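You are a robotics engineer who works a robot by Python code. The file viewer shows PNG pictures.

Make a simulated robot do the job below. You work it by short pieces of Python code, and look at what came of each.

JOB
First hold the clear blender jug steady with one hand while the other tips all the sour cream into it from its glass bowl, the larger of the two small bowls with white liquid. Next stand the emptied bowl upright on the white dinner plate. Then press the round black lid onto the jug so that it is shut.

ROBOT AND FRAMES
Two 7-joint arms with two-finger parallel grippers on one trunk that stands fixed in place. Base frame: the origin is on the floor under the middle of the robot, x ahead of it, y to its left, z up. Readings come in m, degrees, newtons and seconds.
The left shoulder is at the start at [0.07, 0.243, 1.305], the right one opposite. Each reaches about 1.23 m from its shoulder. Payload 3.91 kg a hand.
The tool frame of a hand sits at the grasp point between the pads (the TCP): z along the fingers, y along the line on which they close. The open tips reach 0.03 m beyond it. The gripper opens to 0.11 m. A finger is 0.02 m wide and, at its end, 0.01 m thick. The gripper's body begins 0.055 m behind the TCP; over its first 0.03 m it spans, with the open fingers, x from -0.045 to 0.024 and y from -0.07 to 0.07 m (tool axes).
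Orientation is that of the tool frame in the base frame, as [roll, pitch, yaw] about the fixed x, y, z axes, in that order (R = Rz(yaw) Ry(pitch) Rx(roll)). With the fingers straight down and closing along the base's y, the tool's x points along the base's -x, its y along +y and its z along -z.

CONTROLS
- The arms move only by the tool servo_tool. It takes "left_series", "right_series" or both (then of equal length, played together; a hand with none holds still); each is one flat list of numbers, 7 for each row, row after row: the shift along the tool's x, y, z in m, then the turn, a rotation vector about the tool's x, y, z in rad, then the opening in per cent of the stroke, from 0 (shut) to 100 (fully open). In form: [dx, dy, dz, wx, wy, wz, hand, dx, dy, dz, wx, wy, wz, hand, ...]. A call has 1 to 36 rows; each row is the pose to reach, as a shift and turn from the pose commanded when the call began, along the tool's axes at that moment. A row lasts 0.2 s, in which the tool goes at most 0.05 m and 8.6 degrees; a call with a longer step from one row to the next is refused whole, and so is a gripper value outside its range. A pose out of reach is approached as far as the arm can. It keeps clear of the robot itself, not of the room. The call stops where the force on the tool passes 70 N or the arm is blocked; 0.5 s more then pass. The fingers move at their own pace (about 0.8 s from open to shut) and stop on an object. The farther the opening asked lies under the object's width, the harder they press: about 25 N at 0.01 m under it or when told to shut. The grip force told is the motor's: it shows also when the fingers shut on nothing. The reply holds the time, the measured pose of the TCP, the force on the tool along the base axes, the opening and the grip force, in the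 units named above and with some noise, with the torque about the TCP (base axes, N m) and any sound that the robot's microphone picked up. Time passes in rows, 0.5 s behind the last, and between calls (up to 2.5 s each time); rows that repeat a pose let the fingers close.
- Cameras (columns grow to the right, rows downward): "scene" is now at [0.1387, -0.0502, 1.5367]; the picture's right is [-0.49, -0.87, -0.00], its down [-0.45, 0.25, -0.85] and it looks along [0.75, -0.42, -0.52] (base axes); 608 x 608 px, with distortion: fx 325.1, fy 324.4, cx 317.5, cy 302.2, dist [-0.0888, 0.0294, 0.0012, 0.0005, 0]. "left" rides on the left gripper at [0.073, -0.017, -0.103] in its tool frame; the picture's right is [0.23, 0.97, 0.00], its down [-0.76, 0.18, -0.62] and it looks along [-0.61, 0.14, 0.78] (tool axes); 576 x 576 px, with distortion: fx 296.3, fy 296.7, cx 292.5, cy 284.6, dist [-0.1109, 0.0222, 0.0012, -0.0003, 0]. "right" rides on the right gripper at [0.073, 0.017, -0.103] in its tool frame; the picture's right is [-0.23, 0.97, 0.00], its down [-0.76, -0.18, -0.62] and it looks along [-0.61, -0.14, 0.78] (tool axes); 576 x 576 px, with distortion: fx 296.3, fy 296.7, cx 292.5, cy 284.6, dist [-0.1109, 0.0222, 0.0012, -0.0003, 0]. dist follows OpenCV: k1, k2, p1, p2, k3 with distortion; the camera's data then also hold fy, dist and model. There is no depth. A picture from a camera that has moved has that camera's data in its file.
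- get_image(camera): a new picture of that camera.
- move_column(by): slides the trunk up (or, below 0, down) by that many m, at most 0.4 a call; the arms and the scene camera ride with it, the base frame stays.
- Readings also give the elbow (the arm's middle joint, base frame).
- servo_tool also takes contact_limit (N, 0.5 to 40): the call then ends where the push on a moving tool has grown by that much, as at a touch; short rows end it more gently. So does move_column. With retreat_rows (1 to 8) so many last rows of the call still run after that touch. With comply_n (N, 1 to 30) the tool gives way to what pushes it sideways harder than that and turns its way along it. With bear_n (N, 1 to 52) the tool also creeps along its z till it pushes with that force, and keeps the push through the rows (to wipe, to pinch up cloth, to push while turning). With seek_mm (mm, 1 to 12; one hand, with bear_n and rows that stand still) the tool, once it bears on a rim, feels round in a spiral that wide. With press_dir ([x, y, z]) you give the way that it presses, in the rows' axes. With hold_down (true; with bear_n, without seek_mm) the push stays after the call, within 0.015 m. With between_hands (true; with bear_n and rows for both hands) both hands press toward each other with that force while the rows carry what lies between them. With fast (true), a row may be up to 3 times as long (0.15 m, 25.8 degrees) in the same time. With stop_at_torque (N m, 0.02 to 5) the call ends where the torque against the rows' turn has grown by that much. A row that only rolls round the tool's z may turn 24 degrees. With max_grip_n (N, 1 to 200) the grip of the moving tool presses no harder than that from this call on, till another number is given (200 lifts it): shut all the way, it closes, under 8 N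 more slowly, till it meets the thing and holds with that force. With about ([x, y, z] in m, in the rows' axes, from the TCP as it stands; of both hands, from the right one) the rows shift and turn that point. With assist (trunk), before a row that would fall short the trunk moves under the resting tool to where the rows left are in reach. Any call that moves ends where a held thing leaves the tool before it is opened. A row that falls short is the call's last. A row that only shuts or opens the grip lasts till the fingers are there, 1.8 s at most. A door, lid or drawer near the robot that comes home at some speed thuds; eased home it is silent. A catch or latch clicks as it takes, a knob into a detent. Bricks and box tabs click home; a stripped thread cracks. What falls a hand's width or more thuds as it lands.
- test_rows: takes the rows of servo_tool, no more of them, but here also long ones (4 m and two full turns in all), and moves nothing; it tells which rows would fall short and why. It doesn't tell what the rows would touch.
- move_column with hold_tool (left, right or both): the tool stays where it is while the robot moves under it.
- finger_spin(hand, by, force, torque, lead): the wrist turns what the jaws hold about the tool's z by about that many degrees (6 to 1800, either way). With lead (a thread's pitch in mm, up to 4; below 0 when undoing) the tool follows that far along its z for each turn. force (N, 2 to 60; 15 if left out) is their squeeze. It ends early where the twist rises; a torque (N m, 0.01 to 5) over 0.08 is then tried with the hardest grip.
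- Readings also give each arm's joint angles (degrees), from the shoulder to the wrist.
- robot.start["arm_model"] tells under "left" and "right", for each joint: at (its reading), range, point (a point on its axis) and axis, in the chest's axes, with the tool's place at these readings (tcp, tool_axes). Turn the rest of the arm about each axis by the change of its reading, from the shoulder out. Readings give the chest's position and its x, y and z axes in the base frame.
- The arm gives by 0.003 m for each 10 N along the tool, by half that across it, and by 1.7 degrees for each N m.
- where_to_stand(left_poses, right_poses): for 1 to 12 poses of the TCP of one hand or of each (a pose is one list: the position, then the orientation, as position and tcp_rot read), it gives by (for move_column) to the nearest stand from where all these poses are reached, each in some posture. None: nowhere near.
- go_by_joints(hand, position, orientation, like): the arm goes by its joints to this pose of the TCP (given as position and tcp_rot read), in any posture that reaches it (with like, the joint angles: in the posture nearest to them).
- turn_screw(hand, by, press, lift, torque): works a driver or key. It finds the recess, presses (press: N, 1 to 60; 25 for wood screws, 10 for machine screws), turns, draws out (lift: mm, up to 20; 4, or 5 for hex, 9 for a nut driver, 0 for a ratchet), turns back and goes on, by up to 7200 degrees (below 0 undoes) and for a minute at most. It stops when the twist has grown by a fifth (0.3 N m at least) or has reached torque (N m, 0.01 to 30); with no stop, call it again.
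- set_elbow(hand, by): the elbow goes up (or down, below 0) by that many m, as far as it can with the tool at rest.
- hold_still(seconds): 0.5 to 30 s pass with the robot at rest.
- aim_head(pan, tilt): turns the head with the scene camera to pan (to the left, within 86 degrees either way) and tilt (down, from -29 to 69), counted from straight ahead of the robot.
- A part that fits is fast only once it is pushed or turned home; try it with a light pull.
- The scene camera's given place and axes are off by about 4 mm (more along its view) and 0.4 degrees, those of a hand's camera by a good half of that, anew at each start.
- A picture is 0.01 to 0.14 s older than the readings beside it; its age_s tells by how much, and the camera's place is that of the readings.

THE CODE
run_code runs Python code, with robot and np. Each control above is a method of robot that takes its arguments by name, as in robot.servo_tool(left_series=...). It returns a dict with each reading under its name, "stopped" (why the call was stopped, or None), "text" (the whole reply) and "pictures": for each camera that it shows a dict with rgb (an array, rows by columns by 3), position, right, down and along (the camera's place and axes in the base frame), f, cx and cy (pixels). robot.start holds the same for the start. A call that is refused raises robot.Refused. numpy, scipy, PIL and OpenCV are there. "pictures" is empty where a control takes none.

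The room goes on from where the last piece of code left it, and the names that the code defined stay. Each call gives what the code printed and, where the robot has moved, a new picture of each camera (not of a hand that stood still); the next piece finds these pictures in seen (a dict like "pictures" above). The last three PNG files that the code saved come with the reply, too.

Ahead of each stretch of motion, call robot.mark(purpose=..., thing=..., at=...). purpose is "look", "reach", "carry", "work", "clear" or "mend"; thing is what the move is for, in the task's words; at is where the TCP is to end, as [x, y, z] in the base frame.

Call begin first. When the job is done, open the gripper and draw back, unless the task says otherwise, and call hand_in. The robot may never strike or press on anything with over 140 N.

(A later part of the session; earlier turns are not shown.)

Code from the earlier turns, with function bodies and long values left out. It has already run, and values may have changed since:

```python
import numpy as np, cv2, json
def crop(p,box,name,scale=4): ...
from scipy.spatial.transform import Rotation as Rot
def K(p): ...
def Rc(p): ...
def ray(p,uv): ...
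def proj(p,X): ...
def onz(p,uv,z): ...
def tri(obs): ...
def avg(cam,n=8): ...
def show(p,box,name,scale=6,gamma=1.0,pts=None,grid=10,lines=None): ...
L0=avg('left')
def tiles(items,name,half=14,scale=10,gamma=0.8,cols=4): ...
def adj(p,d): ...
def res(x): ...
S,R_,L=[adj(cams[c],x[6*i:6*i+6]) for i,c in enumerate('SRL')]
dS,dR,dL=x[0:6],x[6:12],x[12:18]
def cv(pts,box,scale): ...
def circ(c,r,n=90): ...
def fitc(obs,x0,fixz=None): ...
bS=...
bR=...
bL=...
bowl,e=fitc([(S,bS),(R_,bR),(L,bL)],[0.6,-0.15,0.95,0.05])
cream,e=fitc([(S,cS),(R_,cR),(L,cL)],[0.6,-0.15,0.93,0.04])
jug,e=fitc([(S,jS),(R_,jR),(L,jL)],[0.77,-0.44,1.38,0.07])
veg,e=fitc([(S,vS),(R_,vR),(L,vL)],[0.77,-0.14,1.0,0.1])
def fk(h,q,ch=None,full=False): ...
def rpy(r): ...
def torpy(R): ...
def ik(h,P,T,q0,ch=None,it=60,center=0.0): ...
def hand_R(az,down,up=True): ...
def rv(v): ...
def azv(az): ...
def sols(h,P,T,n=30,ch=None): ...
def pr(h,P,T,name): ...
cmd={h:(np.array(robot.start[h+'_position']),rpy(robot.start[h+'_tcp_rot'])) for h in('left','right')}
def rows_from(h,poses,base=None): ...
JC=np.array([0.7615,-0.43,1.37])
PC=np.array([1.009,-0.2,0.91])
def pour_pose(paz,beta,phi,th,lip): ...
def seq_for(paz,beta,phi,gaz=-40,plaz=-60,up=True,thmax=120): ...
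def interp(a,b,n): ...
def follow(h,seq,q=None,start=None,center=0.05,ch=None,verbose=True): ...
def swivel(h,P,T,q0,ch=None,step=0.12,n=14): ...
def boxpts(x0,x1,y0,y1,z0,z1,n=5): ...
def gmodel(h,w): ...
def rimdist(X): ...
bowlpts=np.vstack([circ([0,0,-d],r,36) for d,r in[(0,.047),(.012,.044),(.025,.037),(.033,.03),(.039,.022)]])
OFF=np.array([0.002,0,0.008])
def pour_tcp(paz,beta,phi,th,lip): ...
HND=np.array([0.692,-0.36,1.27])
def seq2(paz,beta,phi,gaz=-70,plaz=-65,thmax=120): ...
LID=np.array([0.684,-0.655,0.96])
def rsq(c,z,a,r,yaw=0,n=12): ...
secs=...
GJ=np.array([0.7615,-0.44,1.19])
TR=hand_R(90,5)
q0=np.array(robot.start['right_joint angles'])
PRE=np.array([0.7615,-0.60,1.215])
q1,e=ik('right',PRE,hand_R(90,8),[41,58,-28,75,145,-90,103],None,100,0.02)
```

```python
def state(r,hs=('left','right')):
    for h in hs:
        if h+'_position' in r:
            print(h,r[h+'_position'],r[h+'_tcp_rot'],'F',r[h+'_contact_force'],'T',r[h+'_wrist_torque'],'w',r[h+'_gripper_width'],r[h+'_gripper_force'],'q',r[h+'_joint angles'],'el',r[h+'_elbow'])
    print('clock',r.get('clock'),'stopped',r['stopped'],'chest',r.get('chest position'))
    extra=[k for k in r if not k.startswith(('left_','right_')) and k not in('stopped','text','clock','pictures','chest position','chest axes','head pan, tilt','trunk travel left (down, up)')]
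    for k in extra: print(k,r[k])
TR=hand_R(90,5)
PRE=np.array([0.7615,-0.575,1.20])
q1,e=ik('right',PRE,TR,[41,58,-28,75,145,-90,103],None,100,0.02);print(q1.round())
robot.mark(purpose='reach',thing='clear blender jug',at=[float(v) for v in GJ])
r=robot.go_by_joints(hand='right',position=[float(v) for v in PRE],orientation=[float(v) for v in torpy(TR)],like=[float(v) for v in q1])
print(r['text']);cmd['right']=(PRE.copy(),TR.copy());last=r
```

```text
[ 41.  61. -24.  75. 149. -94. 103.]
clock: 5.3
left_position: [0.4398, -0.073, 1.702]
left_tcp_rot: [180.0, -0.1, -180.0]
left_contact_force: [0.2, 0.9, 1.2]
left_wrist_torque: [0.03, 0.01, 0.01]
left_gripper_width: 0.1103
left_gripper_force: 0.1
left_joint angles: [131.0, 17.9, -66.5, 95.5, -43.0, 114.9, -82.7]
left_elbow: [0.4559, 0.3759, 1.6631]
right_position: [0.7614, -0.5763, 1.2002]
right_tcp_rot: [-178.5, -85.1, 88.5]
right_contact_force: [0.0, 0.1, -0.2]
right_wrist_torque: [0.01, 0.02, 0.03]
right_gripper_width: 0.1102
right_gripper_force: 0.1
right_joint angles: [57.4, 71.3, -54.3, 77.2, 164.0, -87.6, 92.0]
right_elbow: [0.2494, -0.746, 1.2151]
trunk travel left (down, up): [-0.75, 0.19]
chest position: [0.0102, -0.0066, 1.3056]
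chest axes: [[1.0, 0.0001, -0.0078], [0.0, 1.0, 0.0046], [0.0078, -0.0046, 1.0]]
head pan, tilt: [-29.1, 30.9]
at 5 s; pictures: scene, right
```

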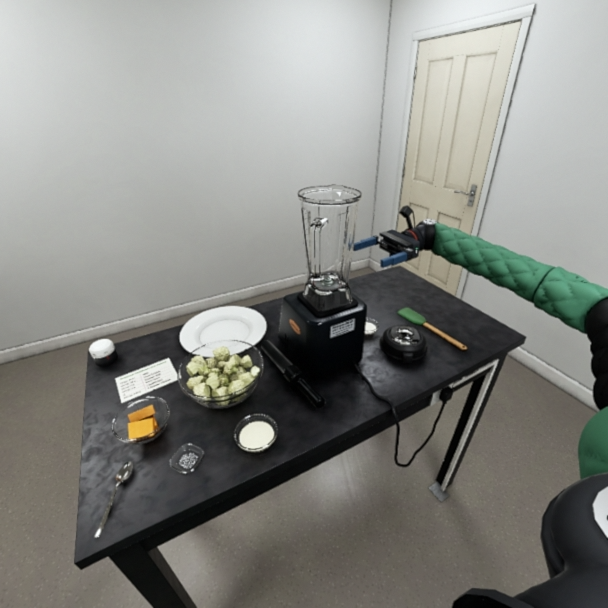

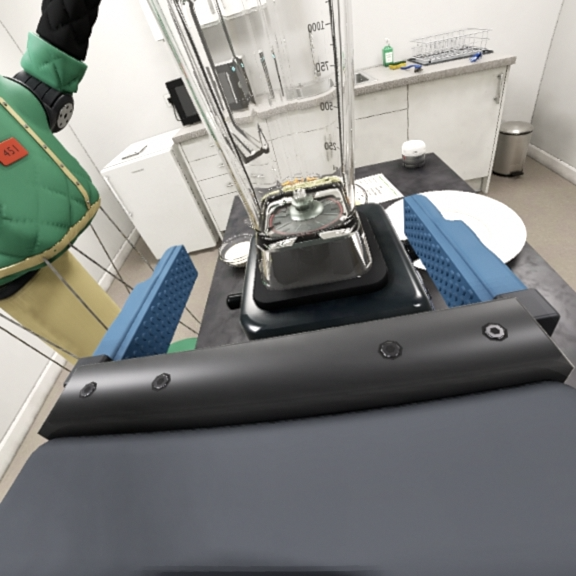

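```python
R1=avg('right',6);S1=avg('scene',6)
print(R1['position'],R1['along'])
secs=[rsq(JC,1.108,0.128,0.022),rsq(JC,1.15,0.086,0.025),rsq(JC,1.19,0.092,0.03),rsq(JC,1.25,0.105,0.04)]
show(R1,(130,0,430,330),'a.png',3.6,gamma=1.0,lines=[proj(R1,s) for s in secs])
show(S1,(290,180,460,320),'b.png',7,gamma=0.7)
for name,pts in [('left edge',[(147,0),(200,112),(238,185),(255,220)]),('right edge',[(352,0),(354,100),(355,180),(355,205)])]:
    for uv in pts:
        d=ray(R1,uv);t=(-0.445-R1['position'][1])/d[1];print(name,uv,R1['position']+t*d)
```

```text
[ 0.7791 -0.6739  1.2829] [-0.1403  0.7279 -0.6712]
left edge (147, 0) [ 0.7045 -0.445   1.3175]
left edge (200, 112) [ 0.7099 -0.445   1.2504]
left edge (238, 185) [ 0.7174 -0.445   1.1911]
left edge (255, 220) [ 0.7207 -0.445   1.1563]
right edge (352, 0) [ 0.8218 -0.445   1.2882]
right edge (354, 100) [ 0.8164 -0.445   1.2324]
right edge (355, 180) [ 0.8108 -0.445   1.1728]
right edge (355, 205) [ 0.8086 -0.445   1.15  ]
at 5 s; pictures: a.png, b.png
```

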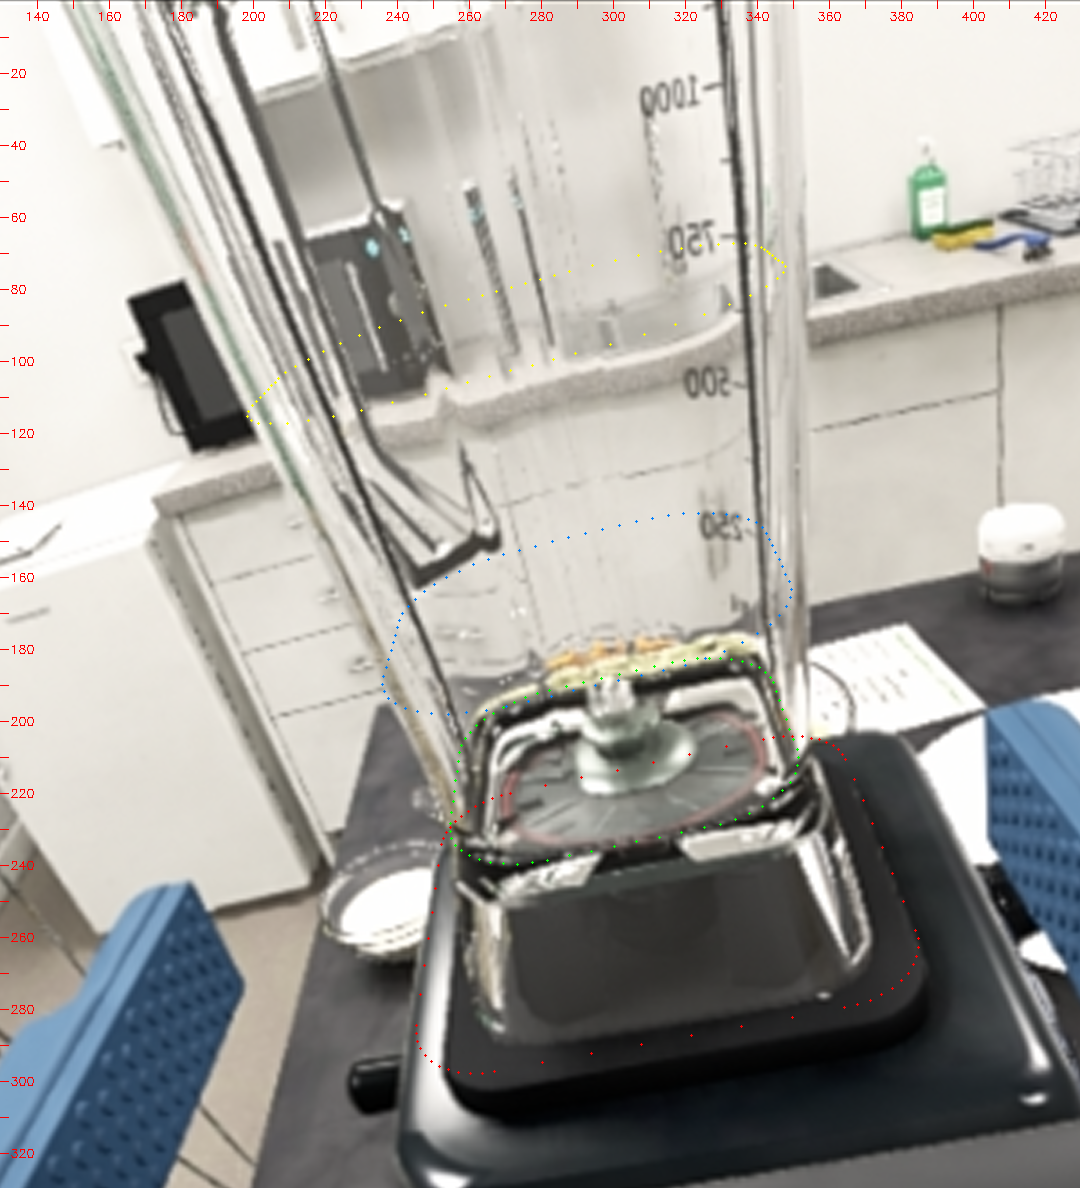

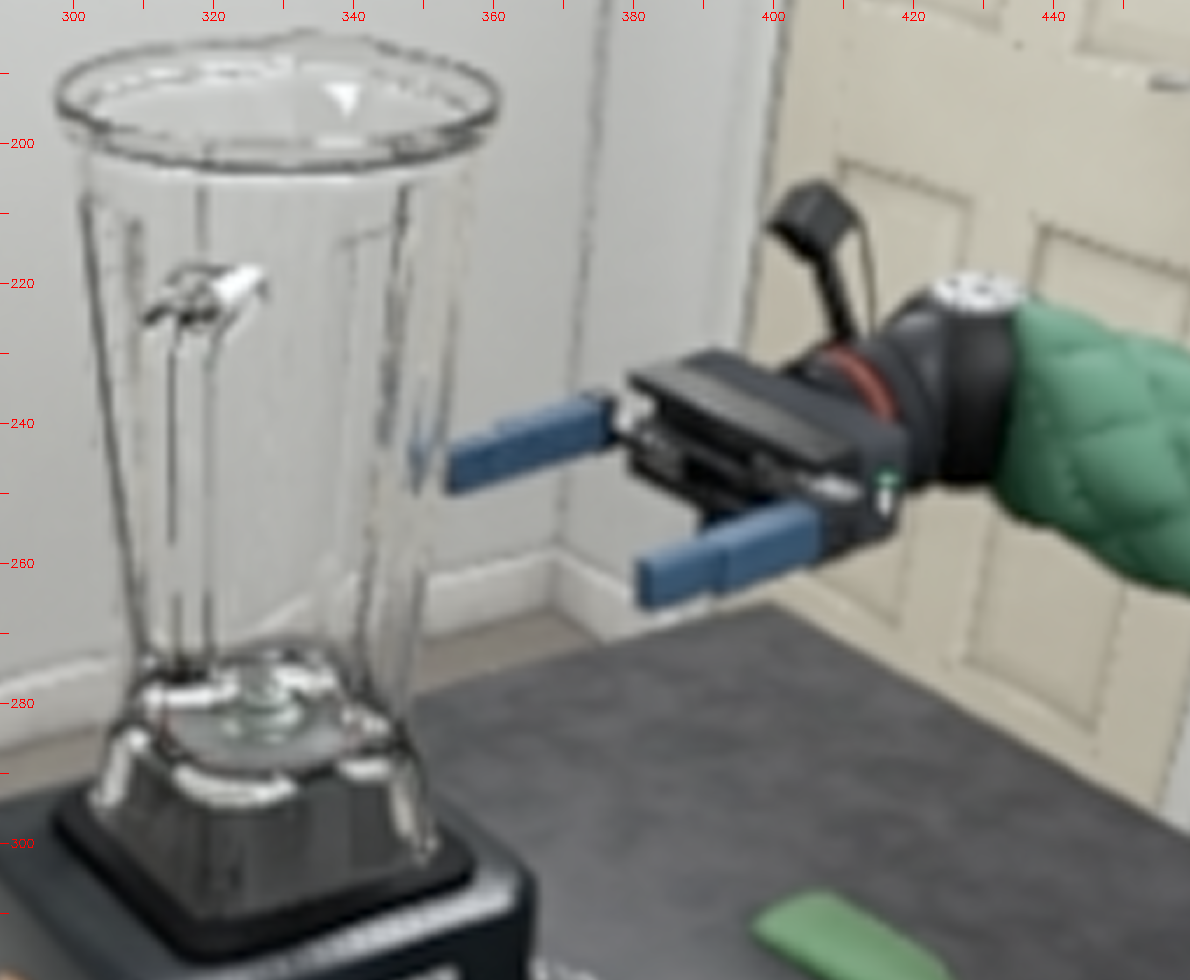

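```python
def pose(r,h): return np.array(r[h+'_position']),rpy(r[h+'_tcp_rot'])
P,T=pose(last,'right')
tips=np.array([[.01,-.055,.03],[-.01,-.055,.03],[.01,.055,.03],[-.01,.055,.03]])
print(proj(R1,P+tips@T.T)); print('cam in tool',T.T@(R1['position']-P))
Pl,Tl=pose(robot.start,'left');print(proj(L0,Pl+tips@Tl.T))
tiles([(R1,(183,246)),(R1,(198,274)),(R1,(404,197)),(R1,(404,236)),(L0,(186,198)),(L0,(186,236)),(L0,(402,244)),(L0,(388,272))],'a.png')
ring=cv([(502,805),(520,768),(580,740),(700,712),(750,722),(768,760),(735,800),(650,832),(560,845),(515,832)],(130,0),3.6)
ringR=cv([(186,360),(200,300),(255,258),(320,243),(205,420),(260,455),(320,452)],(360,170),8)
print(fitc([(R1,ring),(R_,ringR)],[0.762,-0.43,1.145,0.037]))
print(fitc([(R1,ring)],[0.762,-0.43,1.145,0.037],fixz=1.145))
```

```text
[[185.6332 243.4105]
 [200.8317 273.0729]
 [397.9014 198.14  ]
 [398.7942 233.9662]]
cam in tool [ 0.0741  0.0175 -0.1043]
[[185.7835 197.4037]
 [184.9444 233.186 ]
 [397.2411 242.195 ]
 [382.2445 271.7559]]
(array([ 0.7634, -0.4306,  1.1426,  0.0341]), np.float64(1.9010394444960548))
(array([ 0.7644, -0.4341,  1.145 ,  0.0332]), np.float64(1.6140818063367564))
at 5 s; pictures: t.png, a.png
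```

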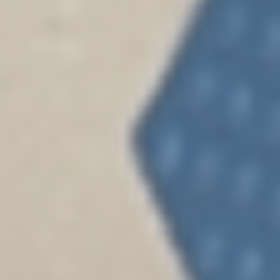

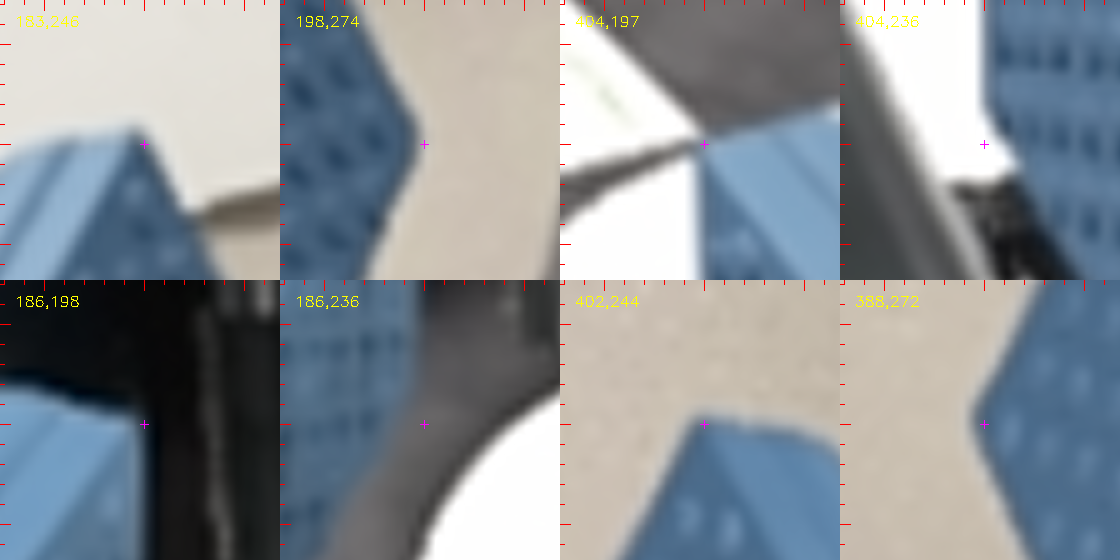

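```python
from scipy.interpolate import PchipInterpolator, CubicSpline
from scipy.spatial.transform import RotationSpline
def ease(n,ramp=0.35):
    t=(np.arange(2000)+0.5)/2000
    v=np.minimum(1,np.minimum(t,1-t)/ramp);v=0.5-0.5*np.cos(np.pi*v)
    s=np.r_[0,np.cumsum(v)];s/=s[-1]
    return np.interp(np.arange(1,n+1)/n,np.linspace(0,1,2001),s)
def path(start,wps,n,g,ramp=0.35,wrot=0.33):
    Ps=np.array([start[0]]+[w[0] for w in wps]);Rs=Rot.from_matrix(np.array([start[1]]+[w[1] for w in wps]))
    d=np.hypot(np.linalg.norm(np.diff(Ps,axis=0),axis=1),wrot*(Rs[:-1].inv()*Rs[1:]).magnitude())+1e-6
    u=np.r_[0,np.cumsum(d)];u/=u[-1]
    fp=PchipInterpolator(u,Ps) if len(u)>2 else (lambda s:Ps[0]+np.outer(s,Ps[1]-Ps[0]))
    w=(Rs[0].inv()*Rs).as_rotvec()
    fr=PchipInterpolator(u,w) if len(u)>2 else (lambda s:np.outer(s,w[1]))
    s=ease(n,ramp);G=np.broadcast_to(g,(n,))
    return [(p,start[1]@rv(x),float(gg)) for p,x,gg in zip(fp(s),fr(s),G)]
def steps(start,seq):
    Ps=np.array([start[0]]+[s[0] for s in seq]);Rs=Rot.from_matrix(np.array([start[1]]+[s[1] for s in seq]))
    return round(np.linalg.norm(np.diff(Ps,axis=0),axis=1).max(),4),round(np.degrees((Rs[:-1].inv()*Rs[1:]).magnitude()).max(),2),round(np.linalg.norm(np.diff(np.vstack([Ps[:1],Ps,Ps[-1:]]),2,axis=0),axis=1).max()/0.04,2)
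def test(**seqs):
    t=robot.test_rows(**{h+'_series':rows_from(h,s) for h,s in seqs.items()})['text']
    print({h:steps(cmd[h],s) for h,s in seqs.items()},t);return 'every row is in reach' in t
def go(left=None,right=None,**kw):
    global last
    seqs={h:s for h,s in(('left',left),('right',right)) if s is not None}
    r=robot.servo_tool(**{h+'_series':rows_from(h,s) for h,s in seqs.items()},**kw)
    for h,s in seqs.items():
        cmd[h]=(np.array(s[-1][0]),s[-1][1]) if not r['stopped'] else pose(r,h)
        P,T=pose(r,h);print(h,'off target mm',((P-s[-1][0])*1000).round(1),'deg',np.degrees(Rot.from_matrix(T@s[-1][1].T).as_rotvec()).round(2))
    state(r);last=r;return r
GJ=np.array([0.7642,-0.440,1.183])
sq=path(cmd['right'],[(np.array([0.7642,-0.52,1.189]),TR),(GJ,TR)],10,100)
sq+=[(GJ,TR,100)]+[(GJ,TR,70)]*4
if test(right=sq):
    robot.mark(purpose='reach',thing='clear blender jug',at=[float(v) for v in GJ])
    r=go(right=sq,max_grip_n=15)
```

```text
{'right': (np.float64(0.0209), np.float64(0.0), np.float64(0.22))} every row is in reach
right off target mm [ 0.2  0.3 -1.1] deg [0.21 0.24 0.19]
left [0.4402, -0.073, 1.7019] [180.0, -0.1, -180.0] F [-1.0, -0.3, 1.0] T [0.01, -0.02, -0.05] w 0.1103 0.0 q [131.0, 17.7, -66.6, 95.3, -43.0, 115.0, -82.8] el [0.4562, 0.3765, 1.6586]
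right [0.7644, -0.4397, 1.1819] [-177.1, -85.2, 87.3] F [-2.9, -0.5, -0.5] T [-0.01, -0.01, 0.05] w 0.0986 13.9 q [40.2, 61.6, -30.6, 89.6, 150.1, -77.6, 103.4] el [0.2726, -0.7086, 1.1162]
clock 9.1 stopped None chest [0.011, -0.0053, 1.3037]
right joints allow a turn about the tool's z of [80.0, -300.0]
at 9 s; pictures: scene, right
```

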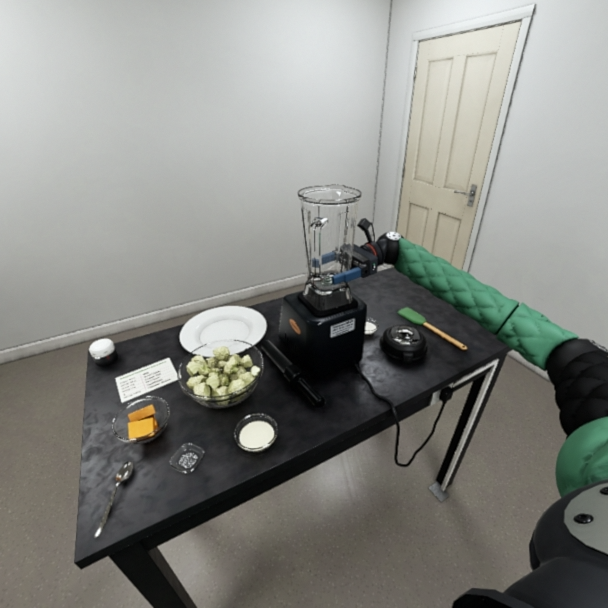

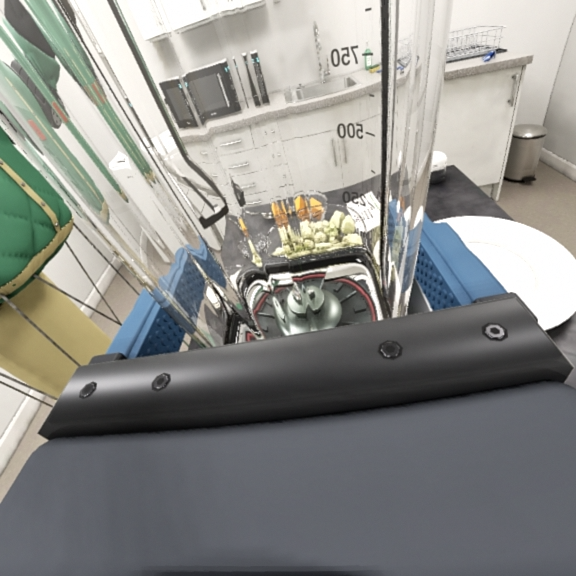

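```python
S2=avg('scene',6)
Sa=adj(S2,dS)
show(Sa,(280,175,410,325),'a.png',7,gamma=0.75,lines=[proj(Sa,circ(jug[:3],jug[3])),proj(Sa,rsq(JC,1.108,0.128,0.022))])
PHI=30;TG=hand_R(-70,PHI)
BC=np.array([0.590,-0.154,0.937])
GB=BC-TG@OFF
PREB=GB-0.075*TG[:,2]+np.array([0,0,0.02])
print(GB,PREB)
sq=path(cmd['left'],[(np.array([0.52,-0.03,1.3]),Rot.from_matrix(cmd['left'][1]).as_matrix()@rv(0.65*Rot.from_matrix(cmd['left'][1].T@TG).as_rotvec())),(PREB,TG)],26,100,ramp=0.25)
test(left=sq)
rest=seq2(-160,32,30)[1:]
print(robot.test_rows(left_series=rows_from('left',sq[1::3]+[sq[-1]]+rest))['text'])
follow('left',sq[1::3]+[sq[-1]],q=last['left_joint angles'],center=0.1);
```

```text
[ 0.5873 -0.1465  0.9393] [ 0.5651 -0.0855  0.9968]
{'left': (np.float64(0.0414), np.float64(6.88), np.float64(0.25))} every row is in reach
every row is in reach
[ 0.441 -0.071  1.698] [143.  21. -84.  95. -36. 106. -94.] elbow [0.38 0.4  1.72] wrist [ 0.44 -0.07  1.89] err 0.000
[ 0.453 -0.057  1.646] [138.  25. -83. 101. -36.  98. -83.] elbow [0.41 0.44 1.68] wrist [ 0.47 -0.04  1.83] err 0.000
[ 0.474 -0.04   1.55 ] [128.  32. -82. 112. -41.  85. -65.] elbow [0.44 0.5  1.6 ] wrist [0.5  0.02 1.73] err 0.000
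[ 0.494 -0.032  1.447] [116.  38. -81. 122. -51.  71. -48.] elbow [0.47 0.55 1.51] wrist [0.51 0.06 1.61] err 0.000
[ 0.513 -0.03   1.34 ] [104.  43. -81. 130. -66.  58. -31.] elbow [0.48 0.58 1.41] wrist [0.52 0.09 1.49] err 0.000
[ 0.532 -0.035  1.228] [ 89.  45. -82. 134. -88.  48. -12.] elbow [0.48 0.6  1.3 ] wrist [0.52 0.11 1.36] err 0.000
[ 0.549 -0.056  1.11 ] [  69.   44.  -79.  134. -116.   44.    7.] elbow [0.46 0.59 1.16] wrist [0.52 0.1  1.22] err 0.000
[ 0.562 -0.08   1.017] [  46.   38.  -68.  130. -132.   46.   11.] elbow [0.4  0.55 1.  ] wrist [0.51 0.07 1.11] err 0.000
[ 0.565 -0.086  0.997] [  35.   34.  -58.  129. -134.   51.    5.] elbow [0.35 0.52 0.93] wrist [0.51 0.07 1.09] err 0.000
[ 0.565 -0.086  0.997] [  31.   32.  -54.  129. -133.   54.    2.] elbow [0.33 0.5  0.91] wrist [0.51 0.07 1.09] err 0.000
at 9 s; pictures: scene, a.png
```

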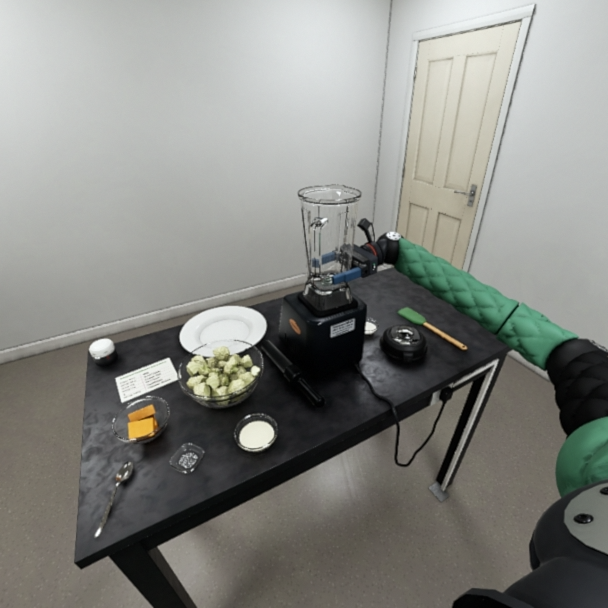

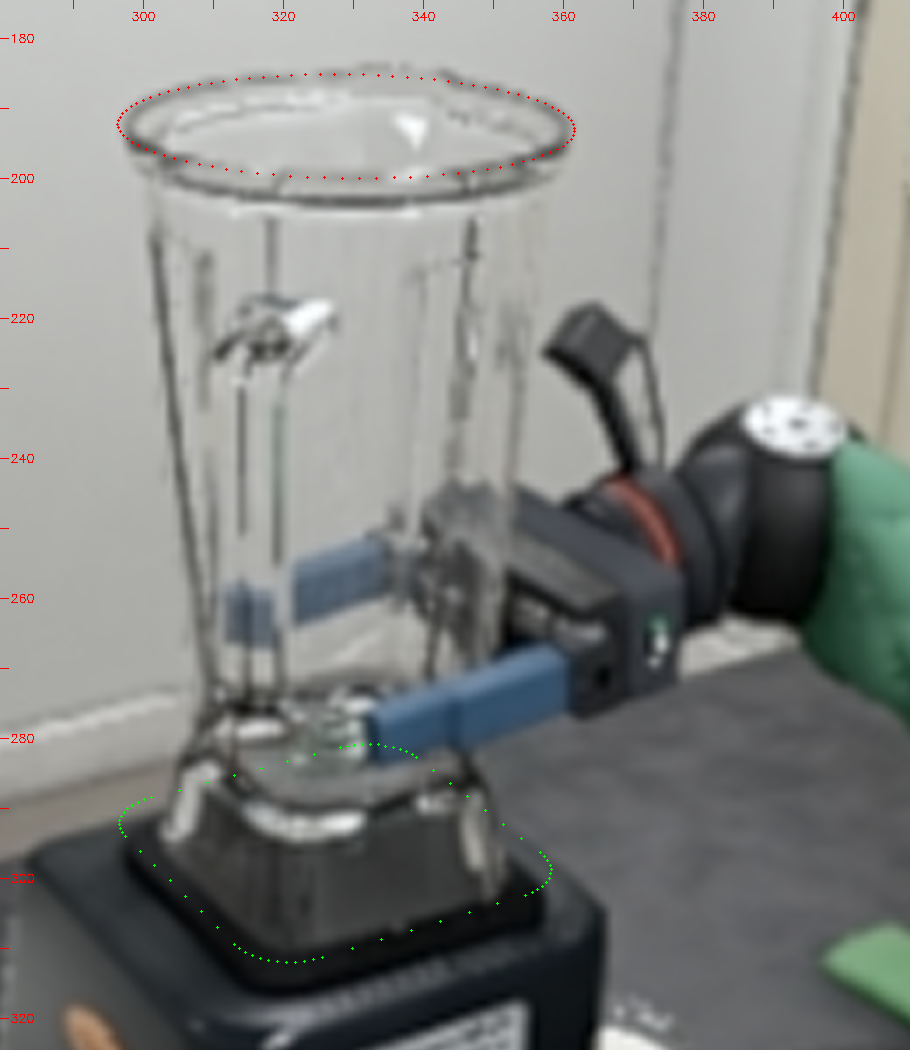

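```python
robot.mark(purpose='reach',thing='glass bowl of sour cream',at=[float(v) for v in GB])
r=go(left=sq)
```

```text
left off target mm [-2.8  2.6  1.4] deg [ 0.32  0.01 -0.23]
left [0.5623, -0.0829, 0.9982] [-179.8, -59.7, -70.4] F [-0.7, 0.0, -0.7] T [0.02, -0.02, 0.0] w 0.1103 0.0 q [65.4, 41.5, -91.1, 130.6, -146.3, 34.3, 35.9] el [0.4614, 0.5741, 1.1241]
right [0.7644, -0.4397, 1.1819] [-177.1, -85.2, 87.3] F [-3.4, -1.2, 0.4] T [0.01, -0.02, 0.0] w 0.0986 13.0 q [40.1, 61.7, -30.5, 89.5, 150.2, -77.8, 103.3] el [0.2711, -0.7079, 1.1133]
clock 15.3 stopped None chest [0.0101, -0.0034, 1.3038]
left joints allow a turn about the tool's z of [230.0, -200.0]
at 15 s; pictures: scene, left
```

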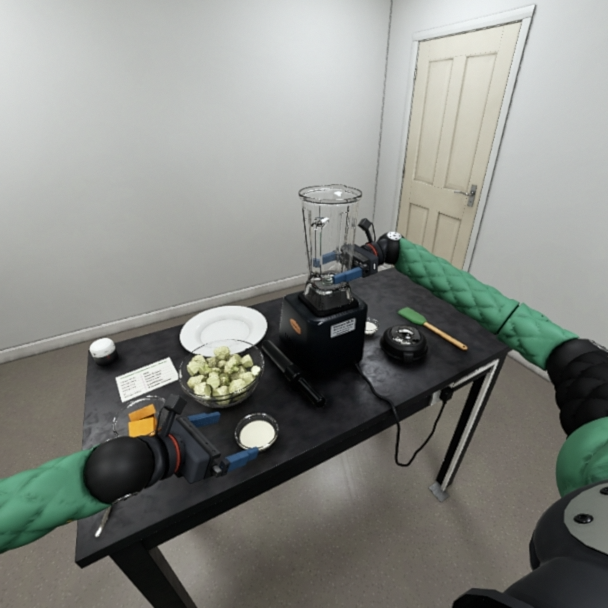

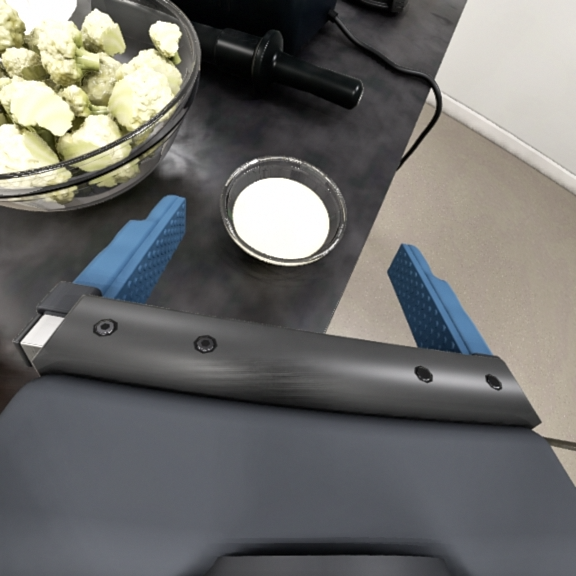

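```python
L1=avg('left',6);print(L1['position'])
P,T=pose(last,'left');print(T.T@(L1['position']-P))
show(L1,(205,140,365,280),'a.png',7,gamma=0.8,lines=[proj(L1,circ(bowl[:3],bowl[3])),proj(L1,circ(cream[:3],cream[3]))])
show(R1,(205,220,265,280),'b.png',14,gamma=0.9,lines=[proj(R1,circ(bowl[:3],bowl[3])),proj(R1,circ([bowl[0],bowl[1],0.9],0.022))])
```

```text
[ 0.5584 -0.0291  1.1136]
[ 0.0734 -0.0147 -0.1031]
at 15 s; pictures: a.png, b.png
```

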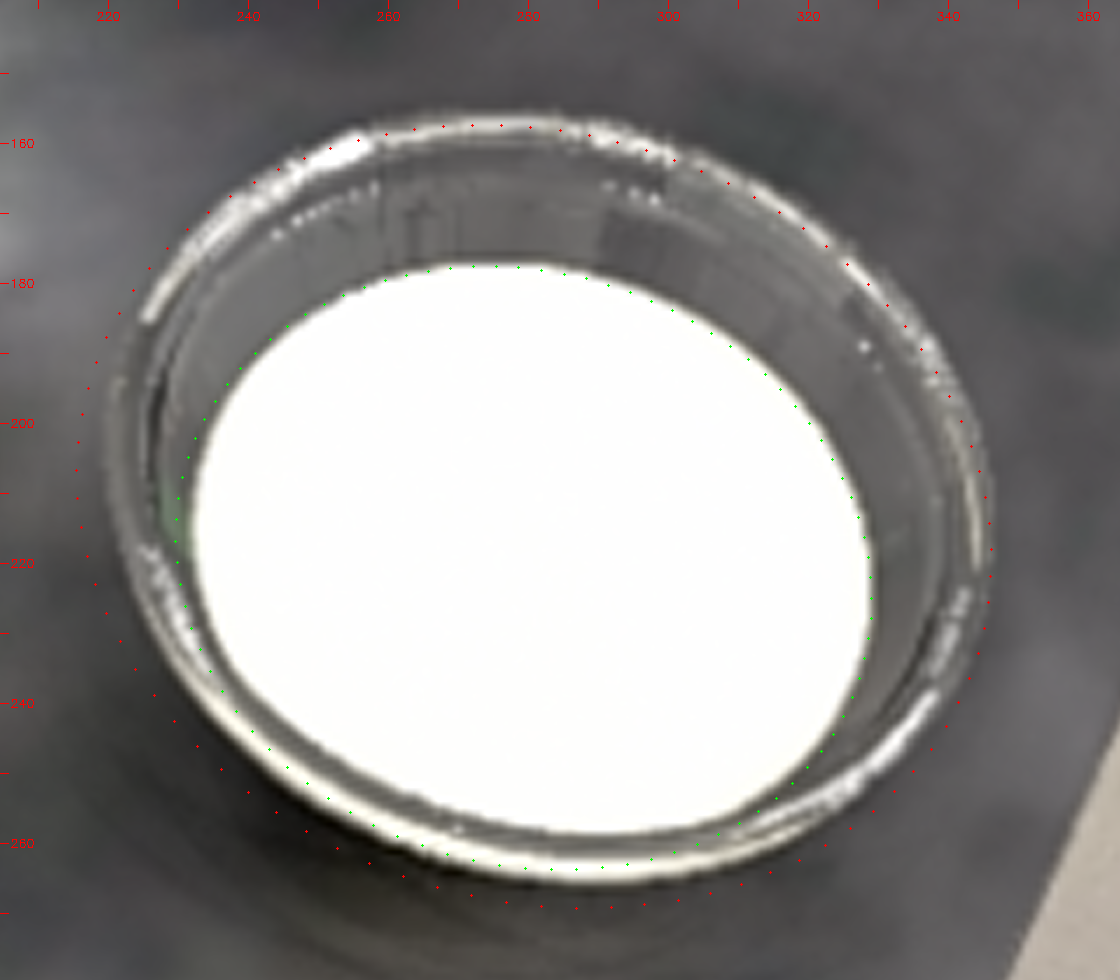

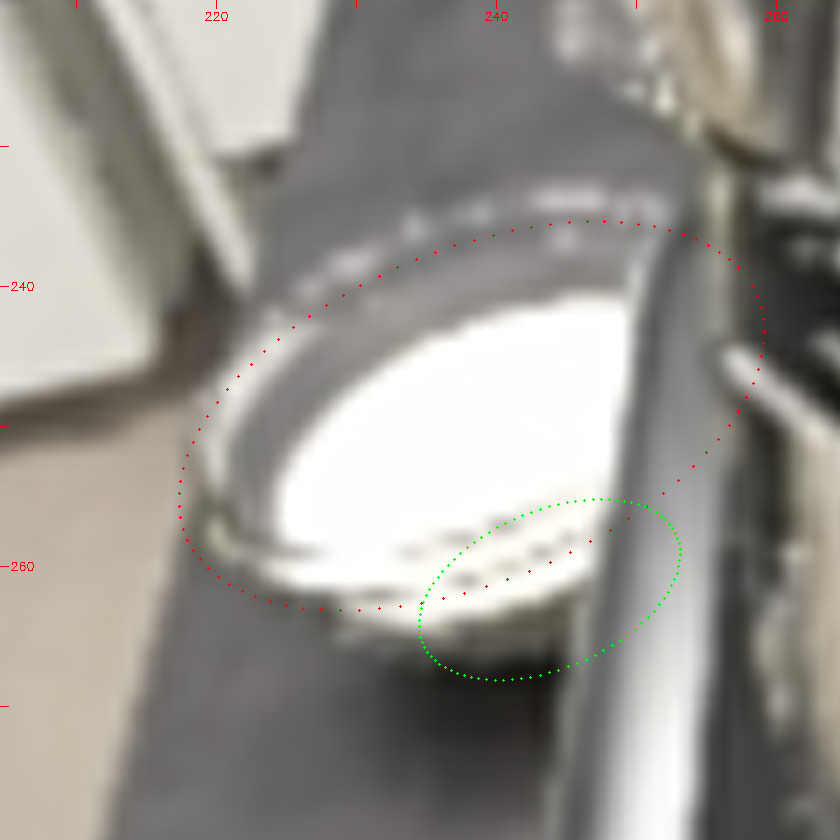

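```python
bL1=cv([(105,450),(130,320),(200,220),(330,135),(480,113),(620,128),(760,180),(880,265),(960,370),(995,520),(965,650),(890,760),(780,840),(600,885),(420,855),(260,770),(150,630)],(205,140),7)
bR1=cv([(198,470),(215,380),(300,278),(410,212),(570,183),(660,195),(215,555)],(205,220),14)
for obs,nm in(([(L1,bL1),(R1,bR1)],'L1R1'),([(L1,bL1),(S,bS),(R_,bR),(L,bL),(R1,bR1)],'all'),([(L1,bL1),(L0,bL)],'L1L0')):
    print(nm,*fitc(obs,[0.59,-0.154,0.938,0.046]))
for z in(0.936,0.94,0.944): print(fitc([(L1,bL1)],[0.59,-0.154,z,0.046],fixz=z))
# table height from its front edge
for uv in[(325,335),(400,165),(466,2)]: print(uv,onz(L1,uv,0.9),onz(L1,uv,0.905))
show(L1,(310,0,480,340),'a.png',3,gamma=0.8,lines=[proj(L1,np.c_[np.linspace(0.5162,0.5201,200),np.linspace(0.198,-1.052,200),np.full(200,0.899)])])
```

```text
L1R1 [ 0.5882 -0.1522  0.9435  0.0454] 0.9473368597516224
all [ 0.5886 -0.1544  0.9405  0.0464] 0.9556915601003056
L1L0 [ 0.5884 -0.1531  0.9423  0.0457] 0.8176579503162771
(array([ 0.5894, -0.1577,  0.936 ,  0.0474]), np.float64(0.8763472886518043))
(array([ 0.5887, -0.1548,  0.94  ,  0.0463]), np.float64(0.8763472986216322))
(array([ 0.588 , -0.1519,  0.944 ,  0.0452]), np.float64(0.8763473345821802))
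(325, 335) [ 0.5173 -0.0973  0.9   ] [ 0.5182 -0.0957  0.905 ]
(400, 165) [ 0.5169 -0.3019  0.9   ] [ 0.5179 -0.2955  0.905 ]
(466, 2) [ 0.5205 -0.8402  0.9   ] [ 0.5214 -0.8212  0.905 ]
at 15 s; pictures: a.png
```

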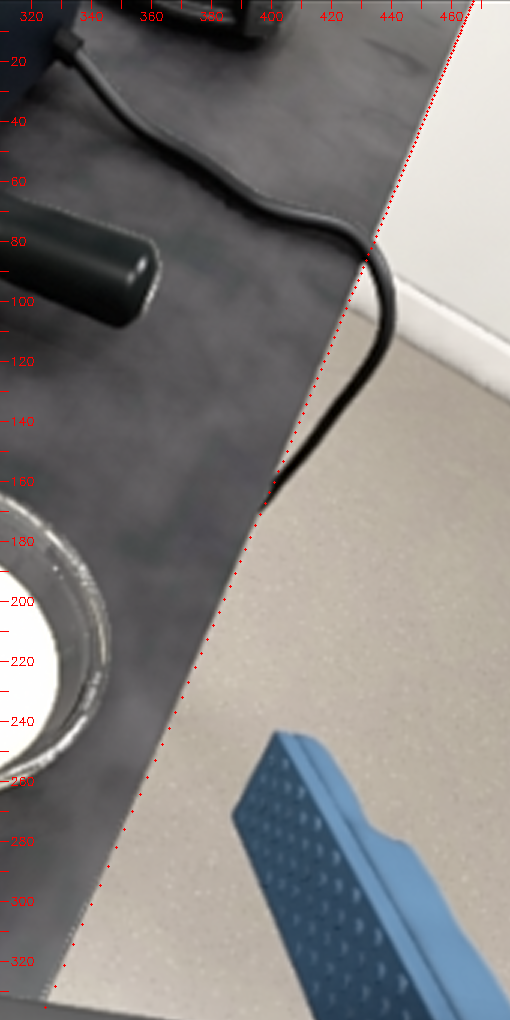

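```python
cmd['left']=pose(last,'left')
BC=np.array([0.5893,-0.1532,0.941]);GB=BC-TG@OFF;print(GB)
sq=path(cmd['left'],[(GB-0.03*TG[:,2]+[0,0,0.006],TG),(GB,TG)],8,100)
sq+=[(GB,TG,100)]+[(GB,TG,65)]*4
if test(left=sq):
    robot.mark(purpose='reach',thing='glass bowl of sour cream',at=[float(v) for v in GB])
    r=go(left=sq,max_grip_n=22)
```

```text
[ 0.5866 -0.1457  0.9433]
{'left': (np.float64(0.0167), np.float64(0.15), np.float64(0.19))} every row is in reach
left off target mm [1.  0.3 0.5] deg [-0.26  0.12  0.15]
left [0.5876, -0.1454, 0.9438] [179.6, -60.2, -69.5] F [-0.6, -0.4, 1.4] T [-0.01, 0.05, 0.0] w 0.09 22.5 q [60.8, 33.5, -90.9, 121.9, -151.1, 33.5, 36.5] el [0.4825, 0.5093, 1.0755]
right [0.7645, -0.4397, 1.1819] [-177.1, -85.2, 87.3] F [-4.3, -1.1, 0.1] T [0.0, -0.03, 0.04] w 0.0986 13.5 q [40.1, 61.7, -30.6, 89.5, 150.2, -77.8, 103.3] el [0.271, -0.709, 1.1178]
clock 18.6 stopped None chest [0.0094, -0.0037, 1.3046]
left joints allow a turn about the tool's z of [230.0, -210.0]
at 19 s; pictures: scene, left
```

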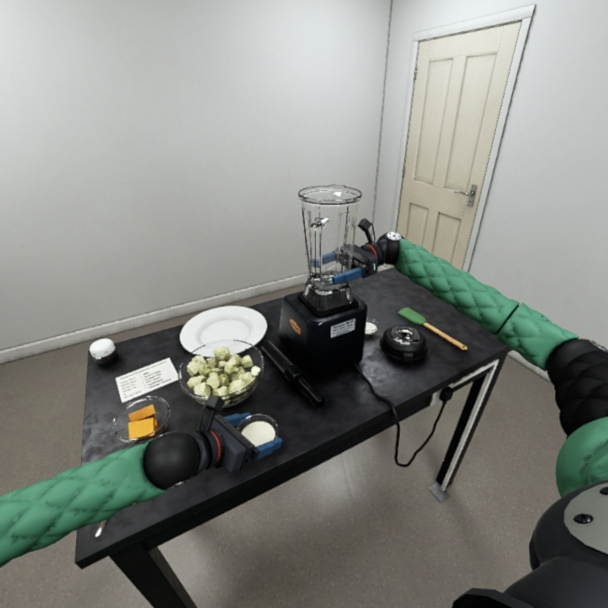

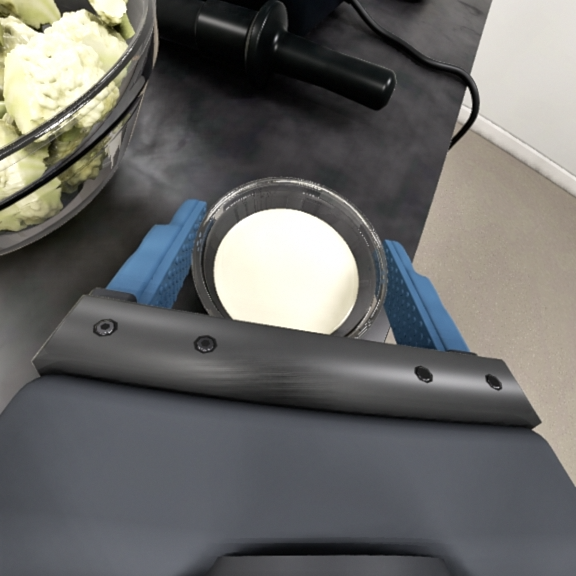

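```python
L2=avg('left',6);Pg,Tg=pose(last,'left')
def edge_pts(p,c,r,angs,span=8,sign=-1):
    g=cv2.GaussianBlur(np.asarray(p['rgb'],np.float32).mean(2),(0,0),0.7);out=[]
    c2=proj(p,c)[0]
    for a in np.radians(angs):
        uv=proj(p,np.array(c)+r*np.array([np.cos(a),np.sin(a),0]))[0];d=(uv-c2)/np.linalg.norm(uv-c2)
        s=np.arange(-span,span,0.25);U=(uv+np.outer(s,d)).astype(np.float32)
        v=cv2.remap(g,U[:,0][None],U[:,1][None],cv2.INTER_LINEAR)[0];k=np.argmax(sign*np.gradient(v));out.append(U[k])
    return np.array(out,float)
show(L2,(170,160,430,360),'a.png',4.5,gamma=0.8,lines=[proj(L2,circ(BC,0.046)),proj(L2,circ(BC-[0,0,0.0135],0.037))])
PAZ,BETA=-160,32
def pour_seq(ths,lipxy,paz=PAZ,beta=BETA,g=65):
    out=[]
    for th in ths:
        dz=np.interp(th,[0,15,30,45,60,75,130],[0.060,0.056,0.048,0.041,0.035,0.032,0.032])
        P,T,c=pour_tcp(paz,beta,PHI,th,np.r_[lipxy,JC[2]+dz]);out.append((P,T,g))
    return out
JC=np.array([0.763,-0.430,1.37])
LIP=JC[:2]-0.012*azv(PAZ)[:2]
P0p,T0p,_=pour_seq([0],LIP)[0];print(P0p)
carry=path(cmd['left'],[(GB+[0,0.003,0.05],TG),(np.array([0.63,-0.15,1.13]),hand_R(-78,PHI)),(np.array([0.745,-0.22,1.36]),hand_R(-102,PHI)),(np.array([0.805,-0.31,1.445]),hand_R(-119,PHI)),(P0p,T0p)],32,65,ramp=0.25)
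test(left=carry)
ps=pour_seq([10,20,30,45,60,75,90,100,110,120,90,60,30,0],LIP)
tail=[(np.array([0.93,-0.24,1.35]),hand_R(-80,PHI),65),(PC+[0,0,0.04],hand_R(-65,PHI),65)]
print(robot.test_rows(left_series=rows_from('left',carry[1::2]+ps+tail))['text'])
for s in carry[1::3]:
    G=np.vstack([s[0]+v@s[1].T for v in gmodel('left',0.09).values()]+[s[0]+s[1]@OFF+bowlpts])
    dj=np.hypot(np.maximum(np.hypot(*(G[:,:2]-JC[:2]).T)-0.071,0),np.maximum(G[:,2]-1.372,0)).min()
    dh=np.hypot(np.hypot(*(G[:,:2]-HND[:2]).T),np.maximum(G[:,2]-1.34,0)).min()-0.012
    dv=np.hypot(np.maximum(np.hypot(*(G[:,:2]-veg[:2]).T)-0.104,0),np.maximum(G[:,2]-1.0,0)).min()
    print(s[0].round(3),'jug %.3f handle %.3f veg %.3f'%(dj,dh,dv))
```

```text
[ 0.8224 -0.4039  1.4323]
{'left': (np.float64(0.0316), np.float64(3.42), np.float64(0.23))} every row is in reach
every row is in reach
[ 0.587 -0.145  0.947] jug 0.209 handle 0.172 veg 0.014
[ 0.587 -0.143  0.986] jug 0.211 handle 0.175 veg 0.014
[ 0.604 -0.145  1.068] jug 0.201 handle 0.165 veg 0.043
[ 0.639 -0.152  1.152] jug 0.179 handle 0.148 veg 0.111
[ 0.675 -0.169  1.233] jug 0.150 handle 0.125 veg 0.192
[ 0.715 -0.195  1.308] jug 0.115 handle 0.100 veg 0.267
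[ 0.752 -0.227  1.372] jug 0.078 handle 0.084 veg 0.330
[ 0.79  -0.276  1.432] jug 0.052 handle 0.095 veg 0.391
[ 0.813 -0.341  1.444] jug 0.031 handle 0.095 veg 0.413
[ 0.821 -0.394  1.436] jug 0.022 handle 0.091 veg 0.419
[ 0.822 -0.404  1.432] jug 0.019 handle 0.091 veg 0.420
at 19 s; pictures: scene, a.png
```

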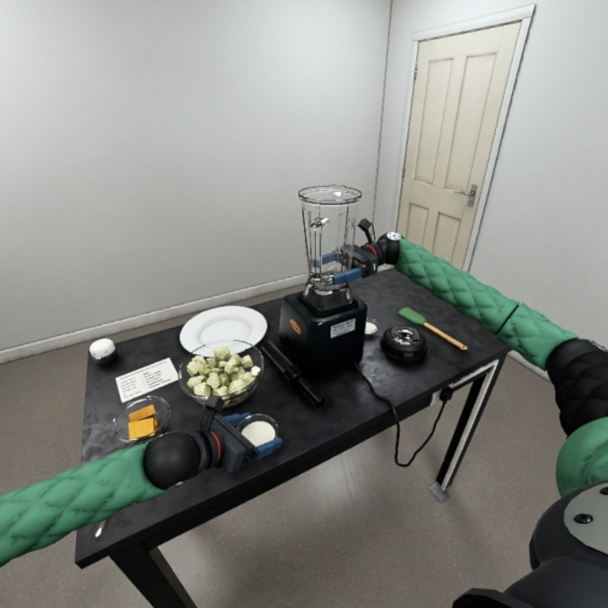

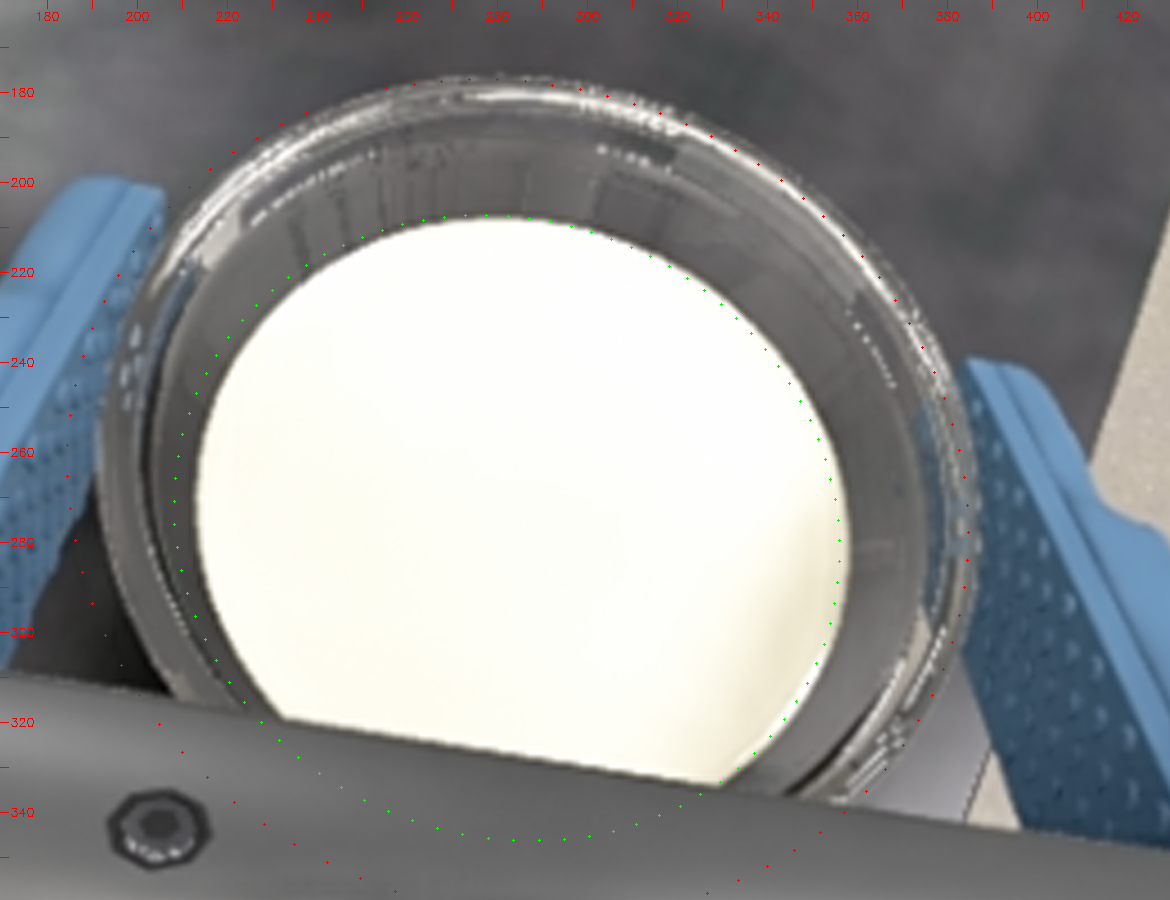

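```python
DZ=([0,15,30,45,60,75,130],[0.068,0.062,0.052,0.043,0.036,0.032,0.032])
def pour_seq(ths,lipxy,paz=PAZ,beta=BETA,g=65):
    out=[]
    for th in ths:
        P,T,c=pour_tcp(paz,beta,PHI,th,np.r_[lipxy,JC[2]+np.interp(th,*DZ)]);out.append((P,T,g))
    return out
P0p,T0p,_=pour_seq([0],LIP)[0]
carry=path(cmd['left'],[(GB+[-0.002,0.002,0.05],TG),(np.array([0.62,-0.15,1.13]),hand_R(-78,PHI)),(np.array([0.745,-0.22,1.365]),hand_R(-102,PHI)),(np.array([0.805,-0.31,1.45]),hand_R(-119,PHI)),(P0p,T0p)],32,65,ramp=0.25)
if test(left=carry):
    robot.mark(purpose='carry',thing='glass bowl of sour cream',at=[float(v) for v in P0p])
    r=go(left=carry)
```

```text
{'left': (np.float64(0.0314), np.float64(3.46), np.float64(0.23))} every row is in reach
left off target mm [-199.2  257.7 -306.9] deg [-0.03  0.32 49.88]
left [0.6232, -0.1462, 1.1334] [179.4, -60.1, -77.6] F [-0.3, 1.0, -1.5] T [-0.12, -0.04, 0.01] w 0.0765 0.2 q [85.4, 34.2, -93.7, 123.3, -117.6, 28.6, 24.1] el [0.5378, 0.5153, 1.2631]
right [0.7644, -0.4396, 1.1819] [-176.8, -85.3, 86.9] F [-3.0, -5.8, 3.2] T [0.09, 0.06, 0.02] w 0.0986 13.6 q [39.9, 61.8, -30.5, 89.7, 150.3, -77.6, 103.2] el [0.2698, -0.7092, 1.119]
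clock 21.4 stopped stopped in row 12 (left hand): the held thing left the tool; the commanded pose is now the measured one chest [0.0118, -0.0043, 1.3037]
left joints allow a turn about the tool's z of [250.0, -190.0]
stopped in row 12 (left hand) the held thing left the tool; the commanded pose is now the measured one
at 21 s; pictures: scene, left
```

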